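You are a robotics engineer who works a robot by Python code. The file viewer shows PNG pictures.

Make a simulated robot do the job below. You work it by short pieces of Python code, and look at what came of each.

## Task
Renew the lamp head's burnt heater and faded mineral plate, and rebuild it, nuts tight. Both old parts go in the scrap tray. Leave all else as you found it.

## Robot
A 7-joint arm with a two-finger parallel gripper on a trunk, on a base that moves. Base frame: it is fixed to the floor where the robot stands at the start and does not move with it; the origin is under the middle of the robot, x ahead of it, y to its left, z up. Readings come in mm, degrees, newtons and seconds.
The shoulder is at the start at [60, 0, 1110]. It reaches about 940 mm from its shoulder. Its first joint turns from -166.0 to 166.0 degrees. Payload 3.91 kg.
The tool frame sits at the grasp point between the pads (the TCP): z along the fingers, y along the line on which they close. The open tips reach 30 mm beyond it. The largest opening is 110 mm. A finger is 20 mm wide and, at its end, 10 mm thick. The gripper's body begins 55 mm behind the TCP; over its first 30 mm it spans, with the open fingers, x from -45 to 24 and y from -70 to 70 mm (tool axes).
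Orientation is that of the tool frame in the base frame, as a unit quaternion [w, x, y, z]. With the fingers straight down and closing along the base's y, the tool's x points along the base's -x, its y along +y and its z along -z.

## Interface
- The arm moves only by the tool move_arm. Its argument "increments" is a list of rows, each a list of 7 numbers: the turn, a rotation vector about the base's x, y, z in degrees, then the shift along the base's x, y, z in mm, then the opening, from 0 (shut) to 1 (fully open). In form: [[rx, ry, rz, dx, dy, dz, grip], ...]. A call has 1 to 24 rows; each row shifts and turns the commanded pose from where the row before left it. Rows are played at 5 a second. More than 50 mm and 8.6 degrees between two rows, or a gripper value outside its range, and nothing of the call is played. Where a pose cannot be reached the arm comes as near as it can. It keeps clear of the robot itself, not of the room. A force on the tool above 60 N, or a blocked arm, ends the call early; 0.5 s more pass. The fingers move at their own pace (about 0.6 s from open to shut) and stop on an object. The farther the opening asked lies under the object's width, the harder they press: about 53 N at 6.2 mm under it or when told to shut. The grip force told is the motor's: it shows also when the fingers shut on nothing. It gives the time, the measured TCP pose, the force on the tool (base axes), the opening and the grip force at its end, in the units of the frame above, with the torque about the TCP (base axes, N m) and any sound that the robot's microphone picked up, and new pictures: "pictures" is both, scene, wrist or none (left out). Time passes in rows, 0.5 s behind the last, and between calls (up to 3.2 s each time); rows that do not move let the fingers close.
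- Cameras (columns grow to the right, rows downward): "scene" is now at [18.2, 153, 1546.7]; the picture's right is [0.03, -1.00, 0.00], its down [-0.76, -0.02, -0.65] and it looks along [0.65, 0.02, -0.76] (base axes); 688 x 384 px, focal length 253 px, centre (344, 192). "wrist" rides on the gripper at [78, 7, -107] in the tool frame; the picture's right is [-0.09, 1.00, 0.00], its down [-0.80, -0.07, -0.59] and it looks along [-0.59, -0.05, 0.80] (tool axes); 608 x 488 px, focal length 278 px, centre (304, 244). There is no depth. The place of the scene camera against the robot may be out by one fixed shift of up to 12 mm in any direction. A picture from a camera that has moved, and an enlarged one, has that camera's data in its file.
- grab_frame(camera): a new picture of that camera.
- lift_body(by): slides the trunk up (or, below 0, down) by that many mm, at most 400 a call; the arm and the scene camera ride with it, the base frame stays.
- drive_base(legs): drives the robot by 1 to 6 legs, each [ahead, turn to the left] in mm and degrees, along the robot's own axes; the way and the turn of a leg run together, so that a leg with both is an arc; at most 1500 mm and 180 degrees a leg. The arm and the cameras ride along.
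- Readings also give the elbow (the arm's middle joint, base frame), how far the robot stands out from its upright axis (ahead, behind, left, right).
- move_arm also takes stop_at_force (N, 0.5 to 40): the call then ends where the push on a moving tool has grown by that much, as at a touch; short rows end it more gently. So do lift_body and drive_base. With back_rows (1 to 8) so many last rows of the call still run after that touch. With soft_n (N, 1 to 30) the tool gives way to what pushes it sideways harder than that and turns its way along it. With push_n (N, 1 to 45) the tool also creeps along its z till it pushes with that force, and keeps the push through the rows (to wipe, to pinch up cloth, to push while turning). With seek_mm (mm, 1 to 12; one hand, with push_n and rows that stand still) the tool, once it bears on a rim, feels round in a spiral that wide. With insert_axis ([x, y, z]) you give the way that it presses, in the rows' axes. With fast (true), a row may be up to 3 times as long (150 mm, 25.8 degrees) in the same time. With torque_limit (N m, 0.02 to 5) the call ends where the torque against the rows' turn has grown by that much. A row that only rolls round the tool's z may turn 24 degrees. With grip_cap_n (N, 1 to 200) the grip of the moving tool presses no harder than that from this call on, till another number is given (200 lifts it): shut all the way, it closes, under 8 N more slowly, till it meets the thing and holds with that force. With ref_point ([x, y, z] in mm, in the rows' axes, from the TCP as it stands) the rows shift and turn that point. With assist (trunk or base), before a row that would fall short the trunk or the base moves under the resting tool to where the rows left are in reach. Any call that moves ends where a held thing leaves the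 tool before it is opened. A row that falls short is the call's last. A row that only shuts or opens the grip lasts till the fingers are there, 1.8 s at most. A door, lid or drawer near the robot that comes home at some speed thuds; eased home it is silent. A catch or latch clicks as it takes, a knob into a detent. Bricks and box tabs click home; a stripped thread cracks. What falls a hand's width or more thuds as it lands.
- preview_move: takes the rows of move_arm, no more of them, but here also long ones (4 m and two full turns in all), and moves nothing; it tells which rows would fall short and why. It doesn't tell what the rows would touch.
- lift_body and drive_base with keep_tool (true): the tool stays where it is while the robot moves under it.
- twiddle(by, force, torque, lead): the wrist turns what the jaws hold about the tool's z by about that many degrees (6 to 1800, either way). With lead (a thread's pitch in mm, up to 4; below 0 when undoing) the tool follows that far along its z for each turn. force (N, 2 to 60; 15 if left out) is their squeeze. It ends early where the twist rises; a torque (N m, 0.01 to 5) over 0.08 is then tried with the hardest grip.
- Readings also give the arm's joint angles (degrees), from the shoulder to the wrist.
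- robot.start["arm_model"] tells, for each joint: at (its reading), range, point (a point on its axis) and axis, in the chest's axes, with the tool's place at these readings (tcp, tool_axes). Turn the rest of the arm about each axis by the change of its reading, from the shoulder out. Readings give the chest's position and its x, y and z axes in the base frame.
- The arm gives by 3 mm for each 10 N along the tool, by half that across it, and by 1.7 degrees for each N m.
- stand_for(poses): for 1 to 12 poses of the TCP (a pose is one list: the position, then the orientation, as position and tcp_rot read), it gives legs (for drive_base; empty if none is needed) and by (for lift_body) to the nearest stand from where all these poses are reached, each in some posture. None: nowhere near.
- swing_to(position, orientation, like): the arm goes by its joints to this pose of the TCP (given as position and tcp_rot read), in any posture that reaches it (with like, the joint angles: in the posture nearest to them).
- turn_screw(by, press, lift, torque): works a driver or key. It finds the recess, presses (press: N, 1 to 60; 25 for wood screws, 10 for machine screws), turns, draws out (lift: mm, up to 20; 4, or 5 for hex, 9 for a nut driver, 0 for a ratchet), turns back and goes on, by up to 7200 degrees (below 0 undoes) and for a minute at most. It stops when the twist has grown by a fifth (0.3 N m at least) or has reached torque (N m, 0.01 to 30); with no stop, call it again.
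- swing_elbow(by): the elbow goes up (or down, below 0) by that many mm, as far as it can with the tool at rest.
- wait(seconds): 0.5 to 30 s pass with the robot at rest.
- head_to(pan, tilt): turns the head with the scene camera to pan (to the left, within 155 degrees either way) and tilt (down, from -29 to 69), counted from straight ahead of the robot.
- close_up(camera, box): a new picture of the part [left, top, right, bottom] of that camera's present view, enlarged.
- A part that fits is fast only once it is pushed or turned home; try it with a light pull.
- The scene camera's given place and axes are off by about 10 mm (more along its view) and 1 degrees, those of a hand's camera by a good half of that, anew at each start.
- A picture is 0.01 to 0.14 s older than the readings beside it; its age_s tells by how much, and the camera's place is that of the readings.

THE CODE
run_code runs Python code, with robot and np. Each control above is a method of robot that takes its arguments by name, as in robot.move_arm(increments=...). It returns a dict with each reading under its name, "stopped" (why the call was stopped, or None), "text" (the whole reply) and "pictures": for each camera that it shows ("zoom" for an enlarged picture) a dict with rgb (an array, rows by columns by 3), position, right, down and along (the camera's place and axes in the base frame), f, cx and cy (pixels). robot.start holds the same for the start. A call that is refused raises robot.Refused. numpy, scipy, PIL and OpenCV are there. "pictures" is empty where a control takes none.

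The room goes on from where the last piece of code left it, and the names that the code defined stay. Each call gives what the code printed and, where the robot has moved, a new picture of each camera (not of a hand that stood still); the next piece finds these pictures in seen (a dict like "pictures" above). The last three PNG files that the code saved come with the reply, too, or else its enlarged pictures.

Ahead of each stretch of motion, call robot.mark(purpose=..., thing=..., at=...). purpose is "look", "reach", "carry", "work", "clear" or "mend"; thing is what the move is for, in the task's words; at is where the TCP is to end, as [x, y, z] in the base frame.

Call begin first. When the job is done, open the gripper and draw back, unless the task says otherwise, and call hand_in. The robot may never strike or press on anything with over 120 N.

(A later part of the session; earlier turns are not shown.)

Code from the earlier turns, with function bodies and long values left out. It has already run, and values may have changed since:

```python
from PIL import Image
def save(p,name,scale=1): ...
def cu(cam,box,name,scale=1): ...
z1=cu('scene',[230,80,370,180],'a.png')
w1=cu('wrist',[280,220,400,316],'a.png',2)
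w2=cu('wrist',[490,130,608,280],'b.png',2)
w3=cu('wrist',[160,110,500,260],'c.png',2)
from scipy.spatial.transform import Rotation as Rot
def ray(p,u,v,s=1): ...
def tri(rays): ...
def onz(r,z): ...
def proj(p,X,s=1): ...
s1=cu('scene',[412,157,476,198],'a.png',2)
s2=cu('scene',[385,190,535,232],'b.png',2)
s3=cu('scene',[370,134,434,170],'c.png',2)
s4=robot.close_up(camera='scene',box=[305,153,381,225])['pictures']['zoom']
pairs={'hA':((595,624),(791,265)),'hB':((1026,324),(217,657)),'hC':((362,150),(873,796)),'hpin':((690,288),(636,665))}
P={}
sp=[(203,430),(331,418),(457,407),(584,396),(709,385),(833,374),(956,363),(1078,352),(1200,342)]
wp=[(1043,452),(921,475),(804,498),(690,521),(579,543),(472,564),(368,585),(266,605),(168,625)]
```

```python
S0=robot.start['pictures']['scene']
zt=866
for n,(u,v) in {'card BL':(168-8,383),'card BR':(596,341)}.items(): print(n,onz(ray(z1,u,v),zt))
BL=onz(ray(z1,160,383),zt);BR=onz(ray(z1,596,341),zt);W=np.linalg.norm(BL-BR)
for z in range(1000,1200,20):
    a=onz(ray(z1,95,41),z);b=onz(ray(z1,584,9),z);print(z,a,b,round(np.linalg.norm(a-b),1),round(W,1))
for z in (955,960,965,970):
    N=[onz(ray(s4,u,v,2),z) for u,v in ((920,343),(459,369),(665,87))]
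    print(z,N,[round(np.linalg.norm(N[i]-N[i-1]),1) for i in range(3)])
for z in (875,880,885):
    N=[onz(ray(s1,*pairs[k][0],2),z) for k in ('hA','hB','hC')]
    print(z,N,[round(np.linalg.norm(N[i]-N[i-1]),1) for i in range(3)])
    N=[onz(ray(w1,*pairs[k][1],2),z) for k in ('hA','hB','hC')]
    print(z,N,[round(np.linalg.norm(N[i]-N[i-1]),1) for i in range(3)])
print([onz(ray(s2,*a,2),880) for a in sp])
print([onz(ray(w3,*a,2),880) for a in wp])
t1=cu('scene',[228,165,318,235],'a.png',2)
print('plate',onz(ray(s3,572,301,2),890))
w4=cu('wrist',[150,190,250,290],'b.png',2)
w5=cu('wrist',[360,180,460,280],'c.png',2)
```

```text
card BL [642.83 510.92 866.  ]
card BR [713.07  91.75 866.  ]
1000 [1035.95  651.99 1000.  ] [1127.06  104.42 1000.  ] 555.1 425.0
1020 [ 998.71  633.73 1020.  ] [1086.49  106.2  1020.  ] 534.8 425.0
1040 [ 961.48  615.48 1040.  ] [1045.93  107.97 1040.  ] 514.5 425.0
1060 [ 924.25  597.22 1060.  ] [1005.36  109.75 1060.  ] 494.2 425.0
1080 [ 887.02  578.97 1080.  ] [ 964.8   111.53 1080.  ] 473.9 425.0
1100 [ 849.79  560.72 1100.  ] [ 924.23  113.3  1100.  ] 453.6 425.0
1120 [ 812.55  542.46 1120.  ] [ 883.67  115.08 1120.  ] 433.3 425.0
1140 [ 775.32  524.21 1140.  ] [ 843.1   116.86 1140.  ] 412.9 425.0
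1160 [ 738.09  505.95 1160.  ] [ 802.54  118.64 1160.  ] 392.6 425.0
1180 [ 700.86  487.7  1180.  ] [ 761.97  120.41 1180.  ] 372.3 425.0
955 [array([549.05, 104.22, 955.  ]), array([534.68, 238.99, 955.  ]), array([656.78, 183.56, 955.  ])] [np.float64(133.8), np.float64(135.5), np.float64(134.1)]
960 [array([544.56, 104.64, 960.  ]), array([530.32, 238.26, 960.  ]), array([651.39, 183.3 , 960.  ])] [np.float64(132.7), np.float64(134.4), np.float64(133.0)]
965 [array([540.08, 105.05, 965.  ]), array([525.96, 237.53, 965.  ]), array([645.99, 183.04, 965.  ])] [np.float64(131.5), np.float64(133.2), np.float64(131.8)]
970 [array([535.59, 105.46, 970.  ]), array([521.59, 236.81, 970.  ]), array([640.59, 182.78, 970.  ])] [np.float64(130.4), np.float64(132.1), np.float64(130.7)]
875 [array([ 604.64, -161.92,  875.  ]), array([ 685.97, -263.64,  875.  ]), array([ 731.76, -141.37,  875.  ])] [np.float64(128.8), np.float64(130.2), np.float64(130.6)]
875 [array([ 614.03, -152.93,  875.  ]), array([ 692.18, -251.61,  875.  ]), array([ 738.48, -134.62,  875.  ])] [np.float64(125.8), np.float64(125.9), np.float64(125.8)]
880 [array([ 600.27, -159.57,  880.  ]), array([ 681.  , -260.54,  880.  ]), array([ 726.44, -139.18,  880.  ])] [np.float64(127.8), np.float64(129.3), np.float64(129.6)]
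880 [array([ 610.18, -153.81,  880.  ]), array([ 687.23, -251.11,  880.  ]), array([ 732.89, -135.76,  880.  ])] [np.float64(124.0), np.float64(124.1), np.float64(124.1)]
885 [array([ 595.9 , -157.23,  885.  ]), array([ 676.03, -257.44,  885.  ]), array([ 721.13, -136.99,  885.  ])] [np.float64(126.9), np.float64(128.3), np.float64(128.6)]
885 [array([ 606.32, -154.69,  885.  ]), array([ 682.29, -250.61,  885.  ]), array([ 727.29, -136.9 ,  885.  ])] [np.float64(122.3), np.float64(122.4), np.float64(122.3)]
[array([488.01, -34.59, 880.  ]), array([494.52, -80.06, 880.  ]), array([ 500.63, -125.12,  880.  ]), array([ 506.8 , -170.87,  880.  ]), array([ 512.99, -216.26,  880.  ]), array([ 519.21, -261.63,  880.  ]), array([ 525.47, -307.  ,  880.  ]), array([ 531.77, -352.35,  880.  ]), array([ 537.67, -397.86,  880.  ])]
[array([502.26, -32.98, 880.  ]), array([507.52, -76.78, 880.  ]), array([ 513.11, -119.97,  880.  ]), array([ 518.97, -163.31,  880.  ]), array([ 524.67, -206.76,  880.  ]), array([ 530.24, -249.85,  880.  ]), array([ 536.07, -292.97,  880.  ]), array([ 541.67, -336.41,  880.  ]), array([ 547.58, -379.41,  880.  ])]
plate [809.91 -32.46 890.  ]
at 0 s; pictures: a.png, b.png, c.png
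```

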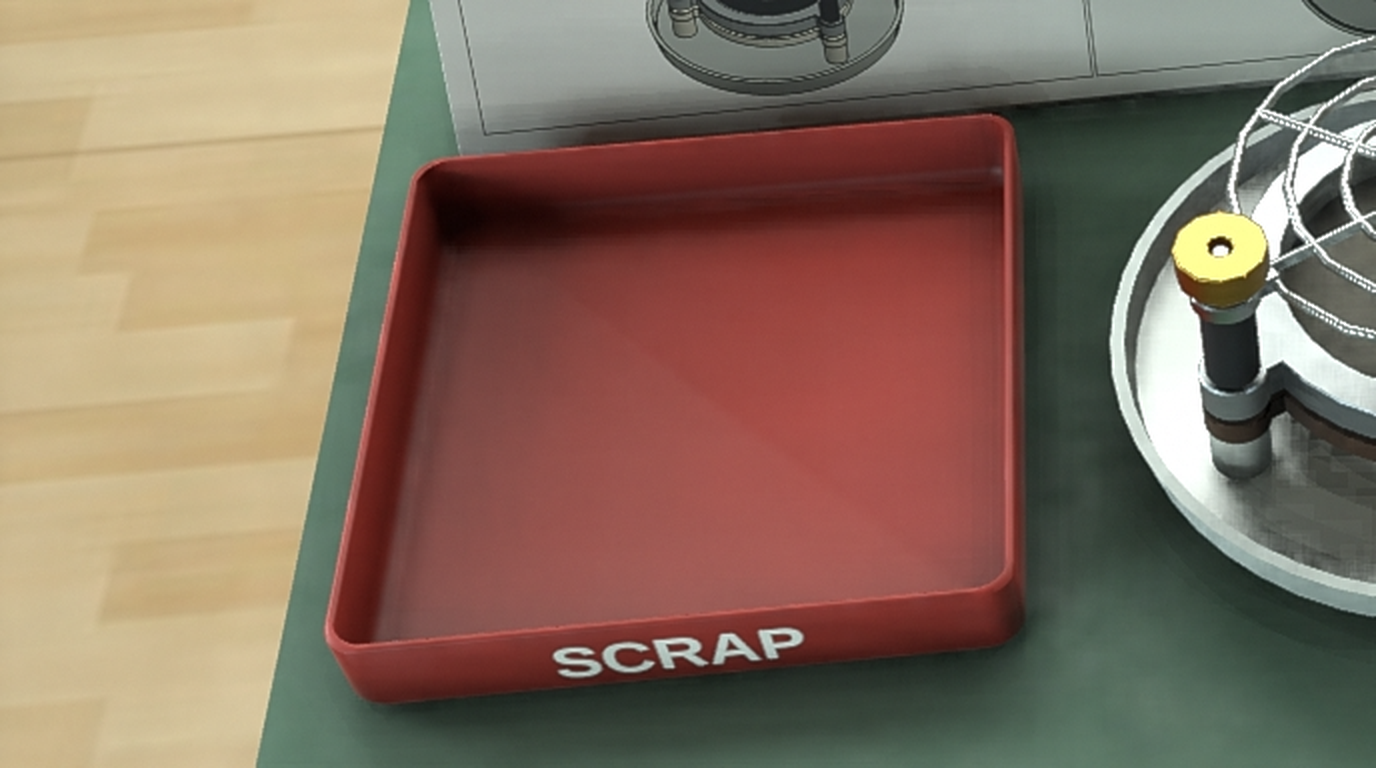

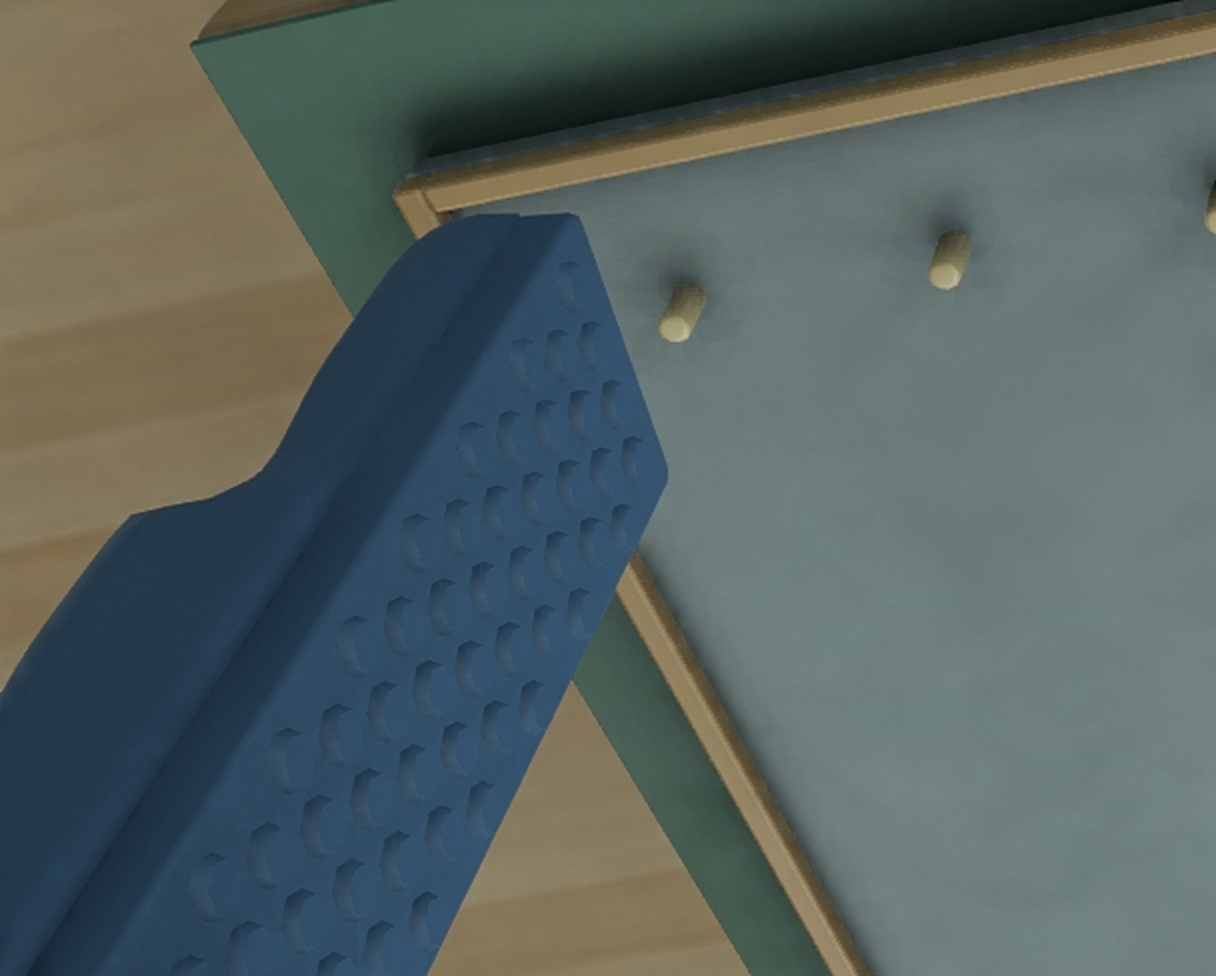

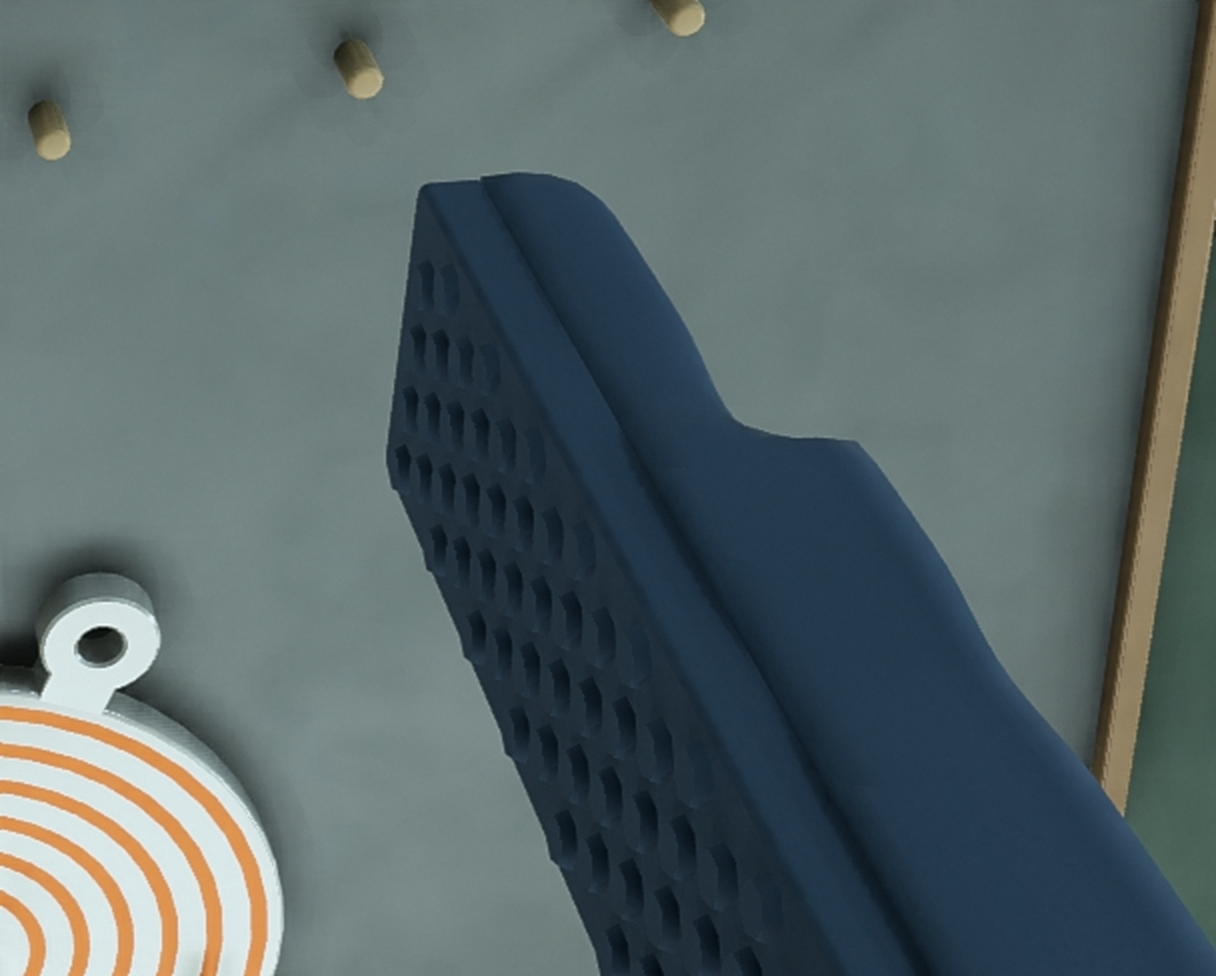

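```python
def Rq(q): return Rot.from_quat([q[1],q[2],q[3],q[0]]).as_matrix()
W0=robot.start['pictures']['wrist']
T0=np.array(robot.start['position']);R0=Rq(robot.start['tcp_rot'])
def Rc(p): 
    M=np.stack([p['right'],p['down'],p['along']],1);U,_,Vt=np.linalg.svd(M);return U@Vt
print(R0.T@(W0['position']-T0));print(np.round(R0.T@Rc(W0),4).tolist())
for sx in (10,-10):
    print(proj(w4,T0+R0@[sx,-55,30],2),proj(w5,T0+R0@[sx,55,30],2))
print('seen',(578,214),(421,185),(668,475),(386,462))
for tgt in ([540,105,1000],[650,185,1000],[525,240,1000],[820,-30,890],[540,-380,890],[540,400,900]):
    d=np.array(tgt)-T0
    print(tgt,robot.preview_move(increments=[[0,0,0,*d,1]])['text'])
```

```text
[  78.1     7.19 -106.31]
[[-0.0884, -0.8005, -0.5928], [0.9961, -0.0726, -0.0506], [-0.0025, -0.5949, 0.8038]]
[624.64 135.34] [554.95  71.13]
[725.52 427.15] [512.07 385.17]
seen (578, 214) (421, 185) (668, 475) (386, 462)
[540, 105, 1000] every row is in reach
[650, 185, 1000] every row is in reach
[525, 240, 1000] every row is in reach
[820, -30, 890] would fall short: row 1 (row 1: the arm is stretched; short by 34.0 mm and 0.0 degrees; no clear posture reaches the last pose from here; it does with the base 100.0 mm ahead and 0.0 to the left; it does with the tool turned by [0.0, -30.0, 0.0] degrees about the base axes; with assist the robot looks for a place from which the rows are in reach)
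[540, -380, 890] every row is in reach
[540, 400, 900] every row is in reach
at 0 s; pictures: scene, wrist
```

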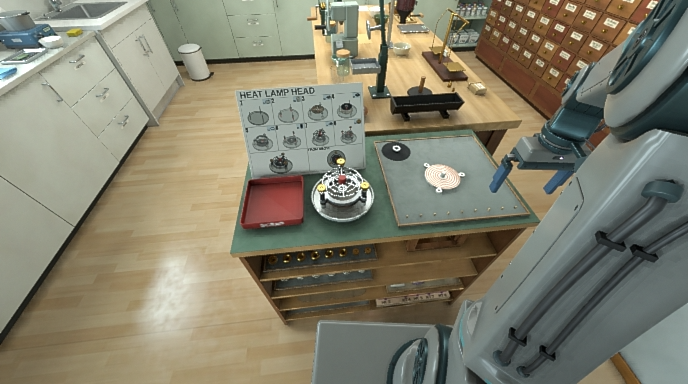

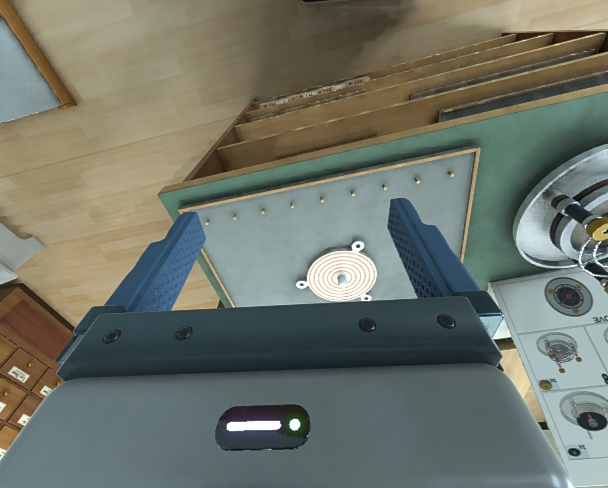

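```python
def Ryaw(a): return Rot.from_euler('z',a,degrees=True).as_matrix()@np.diag([-1.,1,-1])
def q_of(R):
    q=Rot.from_matrix(R).as_quat();return [float(q[3]),float(q[0]),float(q[1]),float(q[2])]
qd=q_of(Ryaw(0))
poses=[[*p,*qd] for p in ([855,-35,885],[855,-35,980],[560,105,970],[670,185,970],[670,185,1060],[545,240,970],[530,-40,885],[560,-280,885],[540,400,900],[700,-190,890])]
r=robot.stand_for(poses=poses);print(r['text'])
b1=cu('scene',[230,240,480,384],'a.png',2)
for n,(u,v) in {'table FL':(231,253),'table FR':(540,224)}.items(): print(n,onz(ray(S0,u,v),845))
for z in (200,300,400,500): print(z,onz(ray(S0,319,321),z),onz(ray(S0,440,324),z))
print('cab foot',onz(ray(S0,286,324),0))
```

```text
legs: [[0.0, -26.6], [167.7, 0.0], [0.0, 26.6]]
by: 0.0
table FL [360.04 505.12 845.  ]
table FR [ 494.21 -476.63  845.  ]
200 [330.27 284.63 200.  ] [ 335.17 -302.18  200.  ]
300 [307.09 274.86 300.  ] [ 311.63 -268.38  300.  ]
400 [283.92 265.08 400.  ] [ 288.1  -234.58  400.  ]
500 [260.75 255.31 500.  ] [ 264.56 -200.78  500.  ]
cab foot [355.7  486.14   0.  ]
at 0 s; pictures: scene, wrist, a.png
```

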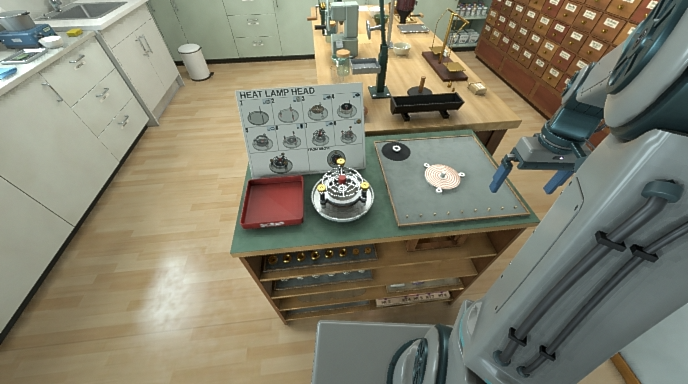

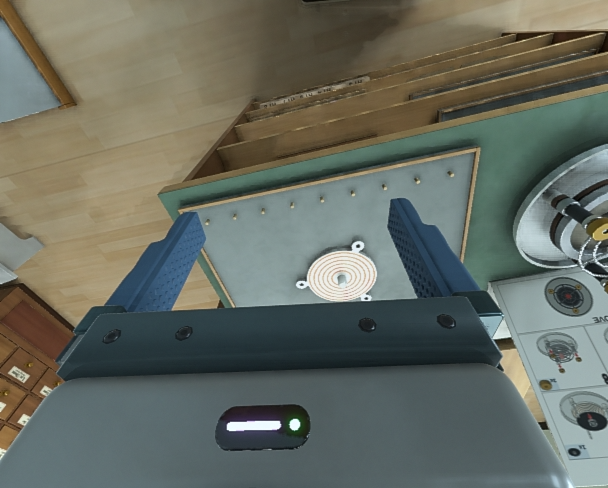

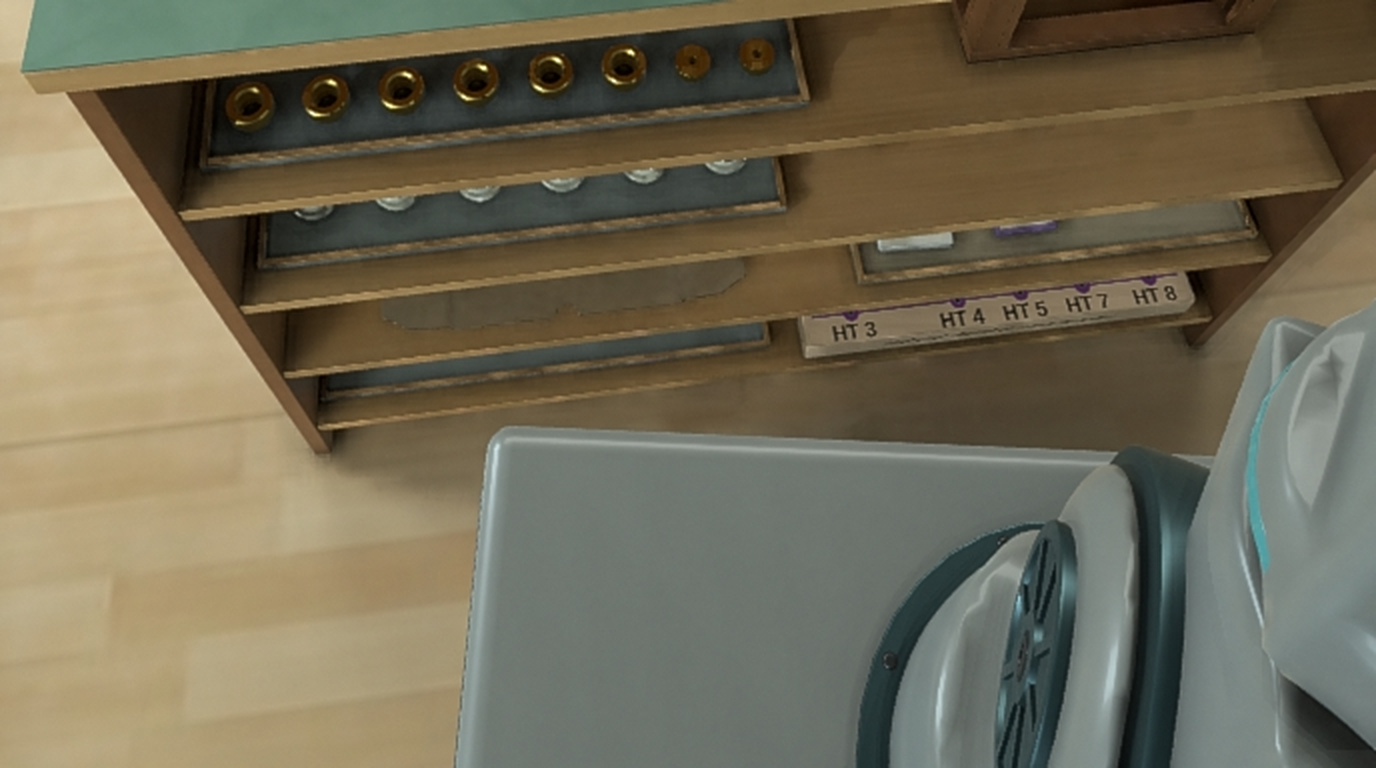

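```python
b2=cu('wrist',[220,0,608,150],'a.png',2)
for z in (0,100,200,300,400): print(z,onz(ray(W0,303,3),z),onz(ray(W0,370,0),z))
print('cab foot right',onz(ray(w3,338,183,2),0))
print('table FR', onz(ray(w4,196,44,2),845))
```

```text
0 [ 244.92 -210.15    0.  ] [257.13  13.46   0.  ]
100 [ 252.55 -210.61  100.  ] [263.77  -5.15 100.  ]
200 [ 260.19 -211.07  200.  ] [270.42 -23.75 200.  ]
300 [ 267.83 -211.52  300.  ] [277.06 -42.36 300.  ]
400 [ 275.46 -211.98  400.  ] [283.71 -60.97 400.  ]
cab foot right [ 518.56 -428.81    0.  ]
table FR [ 510.9  -455.22  845.  ]
at 0 s; pictures: a.png
```

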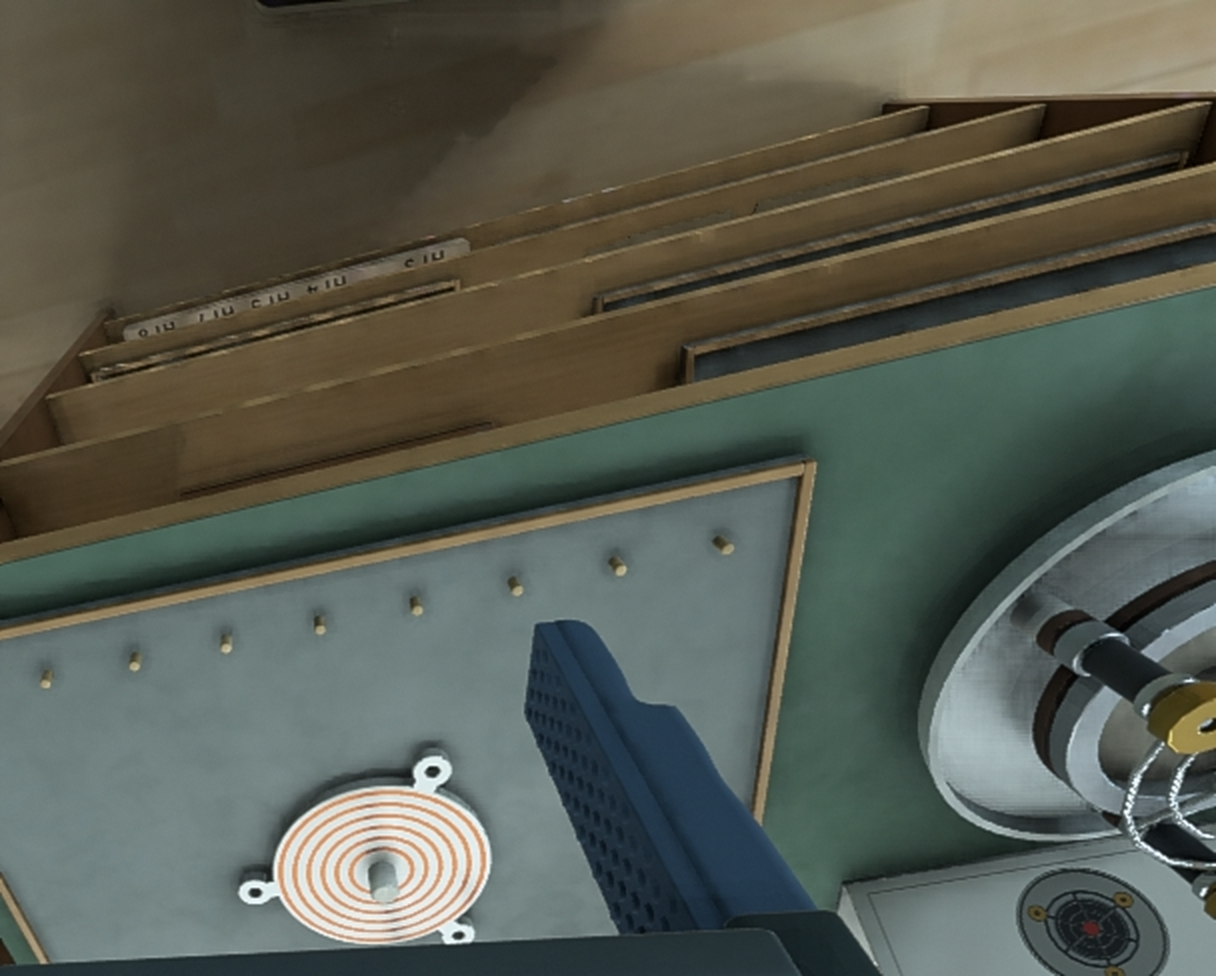

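```python
robot.mark(purpose='reach',thing='lamp head',at=[538,-165,1126])
r=robot.drive_base(legs=[[100,7]])
print(r['text'])
```

```text
clock: 1.4
position: [541.5, -165.3, 1123.6]
tcp_rot: [0.0, -0.06, 0.998, -0.001]
force: [0.0, -0.1, -0.6]
ft_torque: [-0.03, 0.02, -0.02]
gripper_width: 110.1
grasp_force: 0.0
joint angles: [17.6, 10.1, -16.2, 111.3, 3.3, 59.0, -35.2]
elbow: [256.4, -16.3, 1478.5]
trunk travel left (down, up): [-555.0, 55.0]
robot x, y, heading: [99.2, 2.0, 6.9]
stands out: [475.0, 257.0, 258.0, 294.0]
chest position: [100.3, 6.1, 1110.3]
chest axes: [[0.9926, 0.1216, -0.0006], [-0.1216, 0.9926, 0.0], [0.0006, 0.0001, 1.0]]
head pan, tilt: [1.8, 49.7]
at 1 s; pictures: scene, wrist
```

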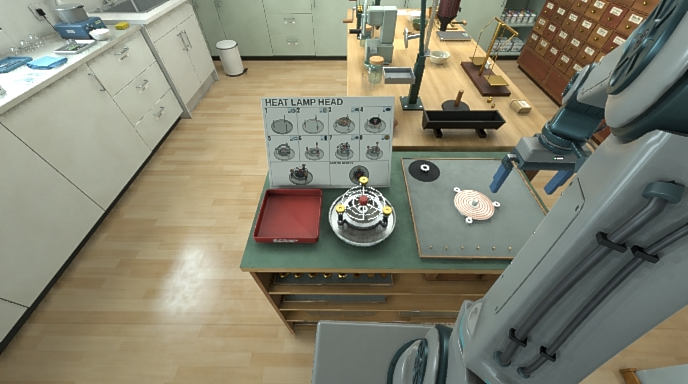

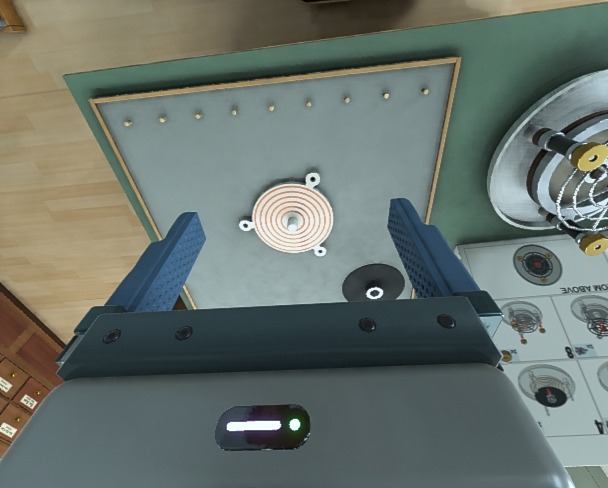

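```python
def meta(p): return {k:(np.round(v,4).tolist() if hasattr(v,'shape') else v) for k,v in p.items() if k!='rgb'}
print(meta(seen['wrist']));print(meta(seen['scene']))
g=robot.grab_frame(camera='wrist');print(g['text']);print(meta(g['pictures']['wrist']))
W1=seen['wrist'];S1=seen['scene']
w6=cu('wrist',[230,165,345,265],'a.png',2)
w7=cu('wrist',[500,110,608,265],'b.png',2)
w8=cu('wrist',[335,250,420,318],'c.png',2)
w9=robot.close_up(camera='wrist',box=[110,70,280,140])['pictures']['zoom']
w10=robot.close_up(camera='wrist',box=[290,50,470,120])['pictures']['zoom']
```

```text
{'position': [462.5, -166.6, 1232.3], 'right': [-0.0346, 0.9994, -0.001], 'down': [0.8038, 0.0284, 0.5943], 'along': [0.5939, 0.0197, -0.8043], 'f': 278.3, 'cx': 304.0, 'cy': 244.0, 'age_s': 0.109}
{'position': [99.7, 160.1, 1546.6], 'right': [0.1523, -0.9883, 0.0], 'down': [-0.7547, -0.1163, -0.6457], 'along': [0.6382, 0.0983, -0.7636], 'f': 252.7, 'cx': 344.0, 'cy': 192.0, 'age_s': 0.099}
taken
{'position': [462.5, -166.6, 1232.3], 'right': [-0.0346, 0.9994, -0.001], 'down': [0.8038, 0.0284, 0.5943], 'along': [0.5939, 0.0197, -0.8043], 'f': 278.3, 'cx': 304.0, 'cy': 244.0, 'age_s': 0.109}
at 1 s; pictures: a.png, b.png, c.png
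```

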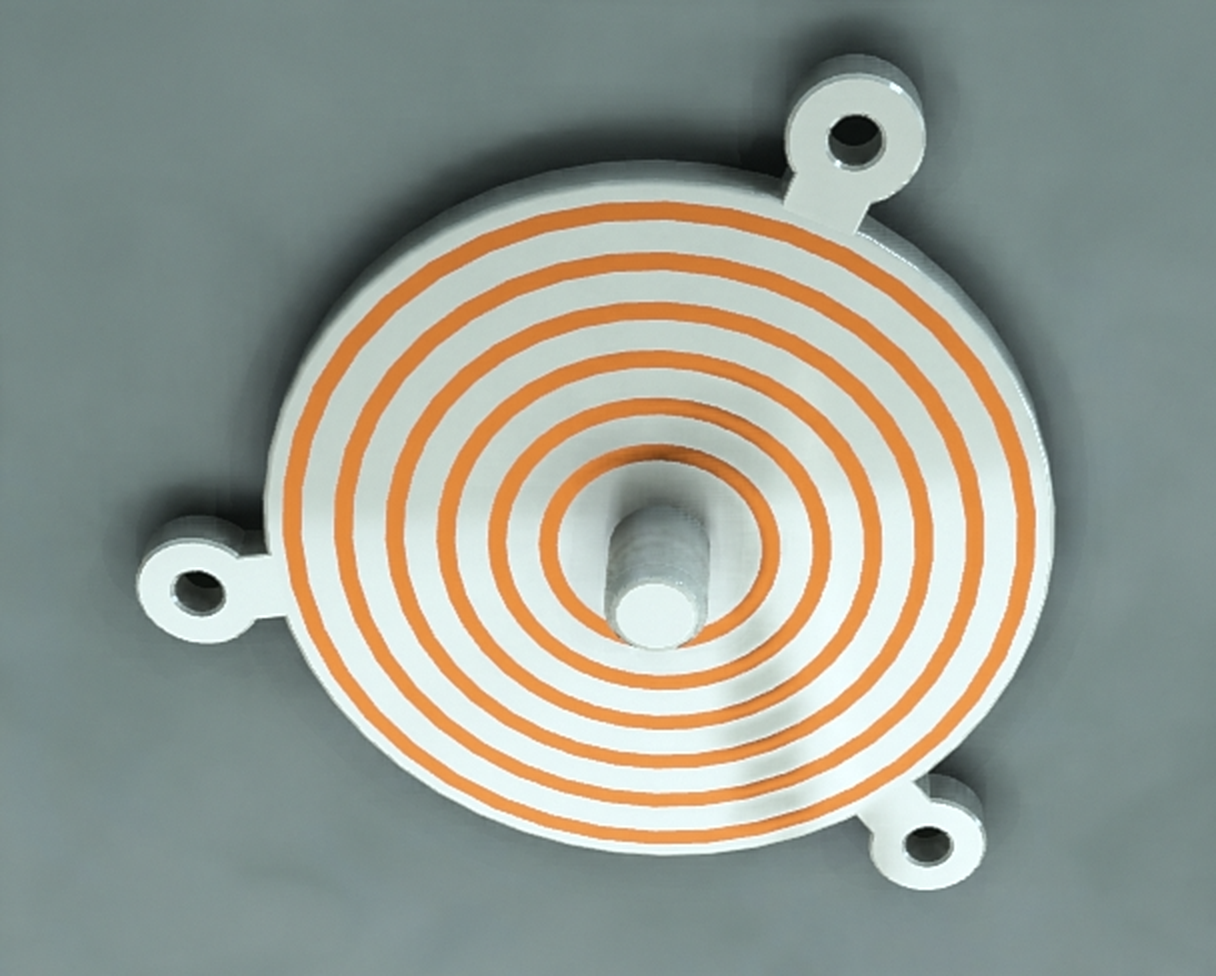

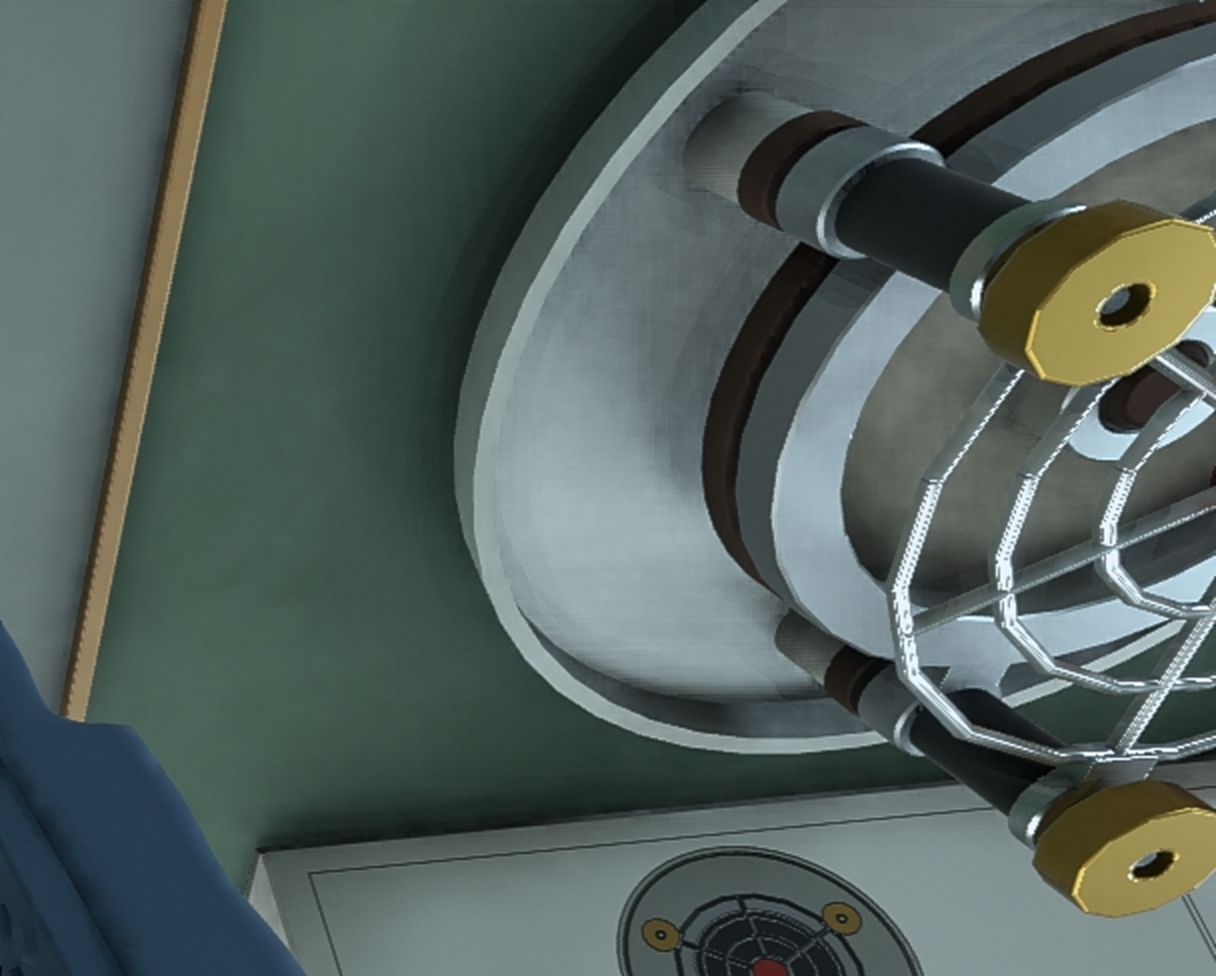

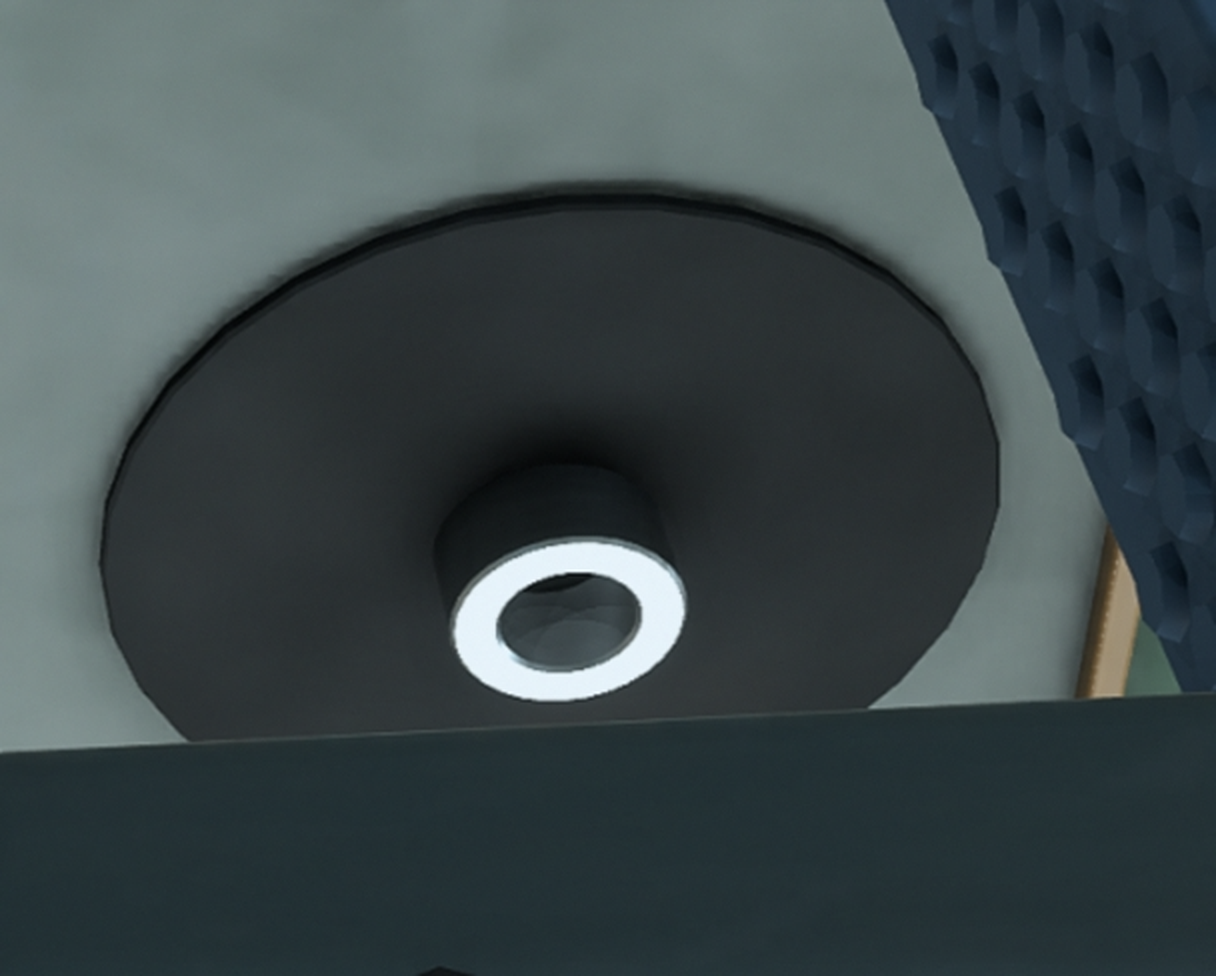

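```python
s5=cu('scene',[325,172,400,248],'a.png',2)
s6=cu('scene',[400,155,510,228],'b.png',2)
im=Image.new('RGB',(1216,1000))
im.paste(Image.fromarray(w9['rgb']).resize((1216,976),Image.LANCZOS).crop((0,238,1216,738)),(0,0))
im.paste(Image.fromarray(w10['rgb']).resize((1216,976),Image.LANCZOS).crop((0,238,1216,738)),(0,500))
im.save('c.png')
```

```text
at 1 s; pictures: a.png, b.png, c.png
```

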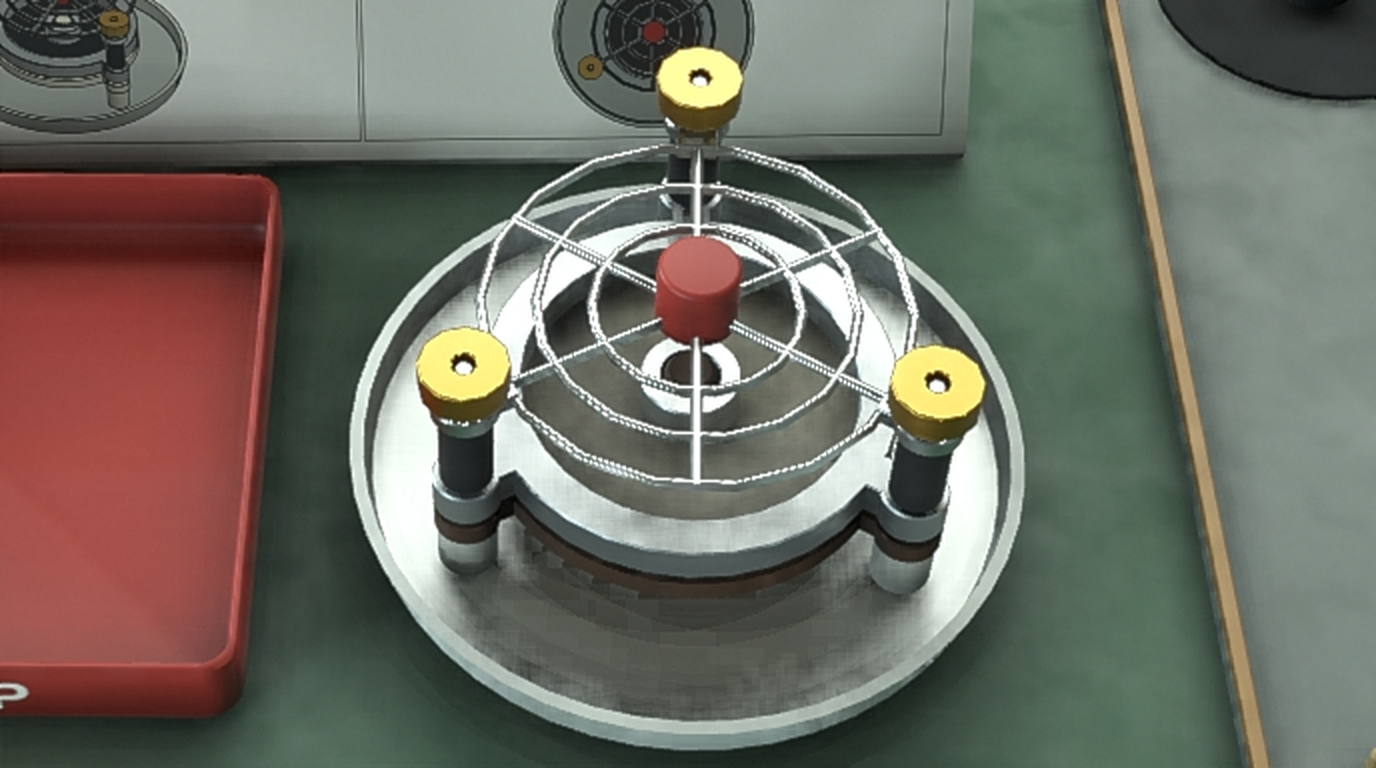

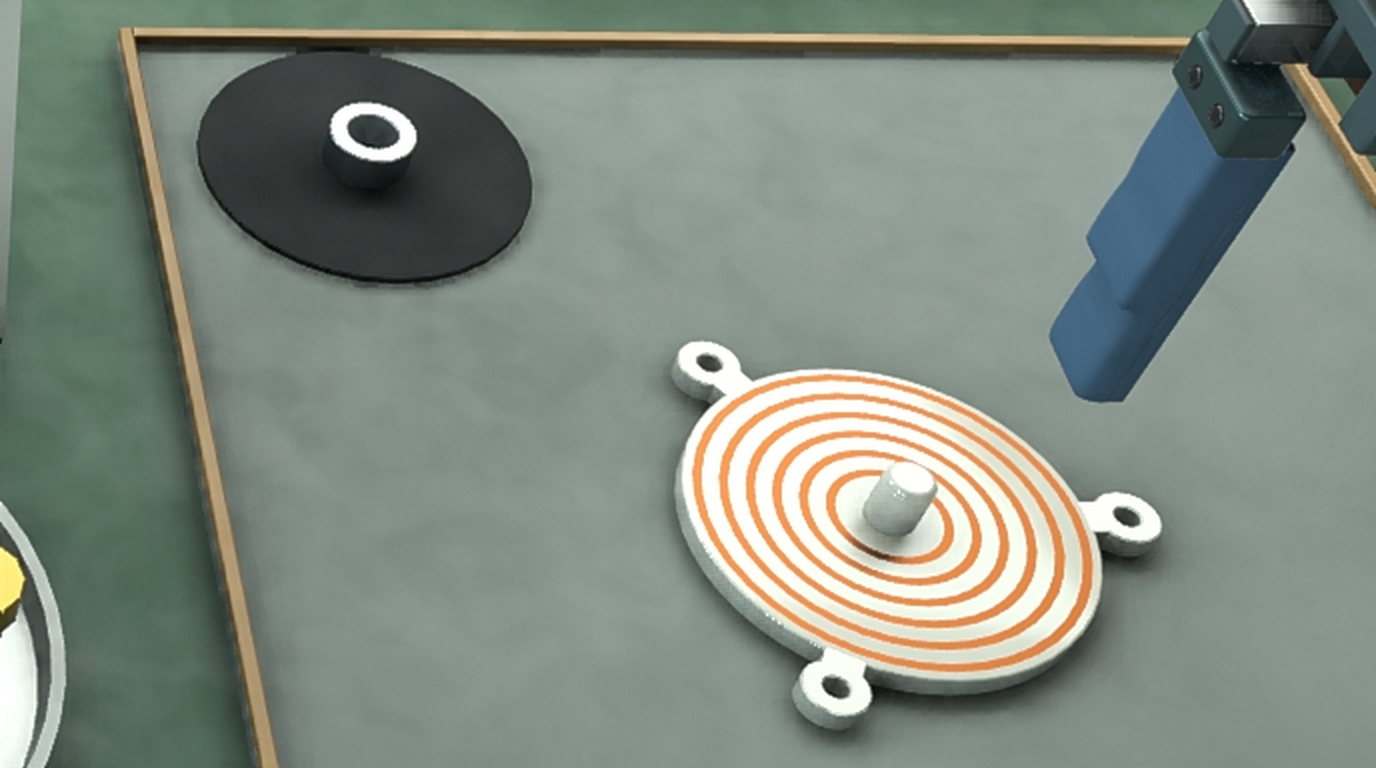

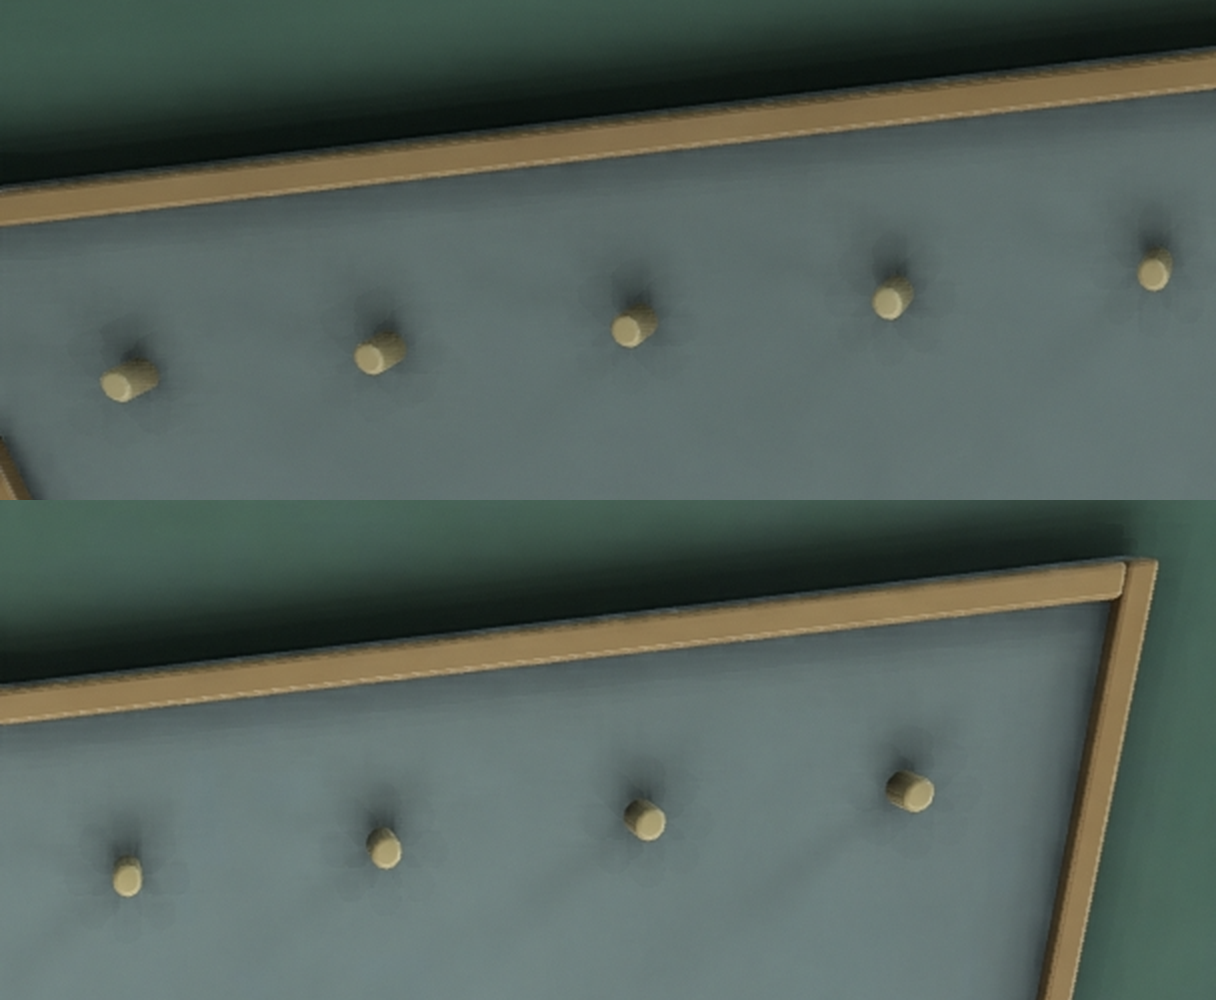

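```python
from scipy.optimize import least_squares
# nominal mount of wrist camera in the tool frame (from the start pose)
am=robot.start['arm_model']
Rt0=np.array(am['tool_axes']).T
U,_,Vt=np.linalg.svd(Rt0);Rt0=U@Vt
MR=Rt0.T@Rc(W0); Mt=np.array([78.0,7.4,-107.0])
def tool_of(p):
    R=Rc(p)@MR.T; return np.array(p['position'])-R@Mt,R
def yaw_of(R): return float(np.degrees(np.arctan2(-R[0,1],R[1,1])))
OBS=[]  # (cam, pos, R, xn, yn, name, sigma)
def add(cam,p,name,u,v,s=2,sig=1.5):
    OBS.append(dict(cam=cam,o=np.array(p['position'],float),R=Rc(p),x=np.array([(u/s-p['cx'])/p['f'],(v/s-p['cy'])/p['f']]),name=name,sig=max(sig/s/p['f'],0.0003)))
for k,(a,b) in pairs.items(): add('s',s1,k,*a);add('w',w1,k,*b)
for i,(a,b) in enumerate(zip(sp,wp)): add('s',s2,'peg%d'%i,*a);add('w',w3,'peg%d'%i,*b)
add('s',s3,'plate',572,301)
for k,a in zip(('nA','nB','nC'),((920,343),(459,369),(665,87))): add('s',s4,k,*a)
add('w',w2,'nA',1198,660,sig=3)
for k,a in {'hA':(857,141),'hB':(199,592),'hC':(927,844),'hpin':(656,616)}.items(): add('w',w6,k,*a)
add('w',w7,'nA',1125,305);add('w',w7,'nC',1153,864);add('w',w8,'plate',570,621)
for k,a in zip(('nA','nB','nC'),((937,382),(463,364),(700,77))): add('s',s5,k,*a)
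for k,a in {'hA':(836,686),'hB':(1127,516),'hC':(709,362),'hpin':(912,477),'plate':(373,131)}.items(): add('s',s6,k,*a)
for i,(u,v) in zip((8,7,6,5,4),((117,386),(370,358),(627,331),(888,303),(1153,274))): add('w',w9,'peg%d'%i,u,v+238)
for i,(u,v) in zip((3,2,1,0),((127,880),(386,852),(650,823),(917,793))): add('w',w10,'peg%d'%i,u,v-500+238)
FING=[]
def addf(p,X,u,v,s=2,sig=0.005): FING.append((np.array(X,float),np.array([(u/s-p['cx'])/p['f'],(v/s-p['cy'])/p['f']]),sig))
addf(w4,(10,-55,30),579,212);addf(w5,(10,55,30),420,183);addf(w4,(-10,-55,30),670,477);addf(w5,(-10,55,30),385,468)
CAL={'w':np.zeros(6),'s':np.zeros(6)}
PT={}
LEVEL=[['hA','hB','hC'],['peg%d'%i for i in range(9)]]
def camtrue(cam,o,R,c=None):
    c=CAL[cam] if c is None else c
    return o+R@c[:3],R@Rot.from_rotvec(np.radians(c[3:])).as_matrix()
def BA(verbose=True):
    names=sorted({o['name'] for o in OBS})
    names=[n for n in names if len({tuple(o['o']) for o in OBS if o['name']==n})>1]
    obs=[o for o in OBS if o['name'] in names]
    X0=[]
    for n in names:
        rs=[]
        for o in obs:
            if o['name']==n:
                oo,R=camtrue(o['cam'],o['o'],o['R']);d=R@[*o['x'],1];rs.append((oo,d/np.linalg.norm(d)))
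        X0.append(tri(rs)[0])
    idx={n:i for i,n in enumerate(names)}
    oi=np.array([idx[o['name']] for o in obs]);isw=np.array([o['cam']=='w' for o in obs])
    O=np.array([o['o'] for o in obs]);RR=np.array([o['R'] for o in obs]);xx=np.array([o['x'] for o in obs]);sg=np.array([o['sig'] for o in obs])
    def f(v):
        X=v[12:].reshape(-1,3)
        d=np.einsum('nji,nj->ni',RR,X[oi]-O)
        Rw=Rot.from_rotvec(np.radians(v[3:6])).as_matrix();Rs=Rot.from_rotvec(np.radians(v[9:12])).as_matrix()
        d=np.where(isw[:,None],(d-v[:3])@Rw,(d-v[6:9])@Rs)
        s_=np.hypot(sg,0.1/np.abs(d[:,2]))
        res=[((d[:,:2]/d[:,2:]-xx)/s_[:,None]).ravel()]
        for Xf,x,s in FING:
            e=(MR.T@(Xf-Mt)-v[:3])@Rw;res.append((e[:2]/e[2]-x)/s)
        for g in LEVEL:
            z=np.array([X[idx[n],2] for n in g if n in idx])
            if len(z): res.append((z-z.mean())/0.15)
        res+= [v[:3]/5,v[3:6]/0.6,v[6:9]/12,v[9:12]/1.0]
        return np.concatenate(res)
    sol=least_squares(f,np.concatenate([CAL['w'],CAL['s'],np.ravel(X0)]),loss='soft_l1',f_scale=2)
    v=sol.x;CAL['w']=v[:6];CAL['s']=v[6:12]
    sd=np.sqrt(np.diag(np.linalg.inv(sol.jac.T@sol.jac)))
    for n in names: PT[n]=v[12:].reshape(-1,3)[idx[n]]
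    rr=f(v);ro=np.linalg.norm(rr[:2*len(obs)].reshape(-1,2),axis=1)
    print('rms',np.sqrt(np.mean(ro**2)),'fing',rr[2*len(obs):2*len(obs)+2*len(FING)])
    print('w',CAL['w'],sd[:6]);print('s',CAL['s'],sd[6:12])
    print('bad',[(obs[i]['name'],obs[i]['cam'],round(ro[i],1)) for i in np.argsort(-ro)[:6]])
    if verbose:
        for n in names: print(n,PT[n],sd[12:].reshape(-1,3)[idx[n]])
BA()
for a,b in (('hA','hB'),('hB','hC'),('hA','hC'),('nA','nB'),('nB','nC'),('nA','nC'),('peg0','peg8')): print(a,b,np.linalg.norm(PT[a]-PT[b]))
```

```text
rms 0.6694605061463129 fing [-0.11 -0.45  0.08 -0.25  0.28  0.3  -0.03  0.3 ]
w [ 4.38 -5.25 -6.49 -0.27  0.4  -0.72] [0.61 0.6  1.17 0.15 0.14 0.11]
s [-3.13 12.04 21.95  0.94 -0.57 -0.34] [2.06 2.29 1.53 0.15 0.14 0.11]
bad [('hpin', 'w', np.float64(1.5)), ('hB', 's', np.float64(1.4)), ('peg1', 's', np.float64(1.2)), ('peg2', 's', np.float64(1.1)), ('peg5', 'w', np.float64(1.0)), ('peg0', 's', np.float64(1.0))]
hA [ 612.35 -143.46  871.53] [0.94 0.75 1.4 ]
hB [ 693.81 -242.81  871.54] [1.23 0.93 1.41]
hC [ 738.96 -122.87  871.54] [1.13 0.8  1.41]
hpin [ 681.69 -169.82  890.81] [1.1  0.77 1.46]
nA [534.33 117.99 971.1 ] [0.72 0.78 1.46]
nB [521.11 245.55 969.3 ] [4.53 1.14 5.68]
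nC [637.13 194.08 971.51] [0.85 0.82 1.55]
peg0 [498.35 -20.86 871.65] [0.81 0.8  1.32]
peg1 [505.05 -65.42 871.65] [0.84 0.75 1.32]
peg2 [ 511.72 -110.04  871.63] [0.88 0.73 1.32]
peg3 [ 518.33 -154.75  871.64] [0.92 0.74 1.32]
peg4 [ 524.98 -199.32  871.64] [0.97 0.78 1.32]
peg5 [ 531.62 -243.91  871.64] [1.02 0.85 1.32]
peg6 [ 538.22 -288.54  871.64] [1.08 0.95 1.32]
peg7 [ 544.75 -333.22  871.64] [1.14 1.08 1.32]
peg8 [ 551.43 -377.94  871.63] [1.21 1.23 1.31]
plate [822.19 -16.57 881.76] [1.26 0.79 1.6 ]
hA hB 128.47690043463345
hB hC 128.15711386290826
hA hC 128.26789543821616
nA nB 128.25256135452778
nB nC 126.945161603733
nA nC 127.89782699263662
peg0 peg8 361.00465724555676
at 1 s; pictures: none, as the robot has not moved
```

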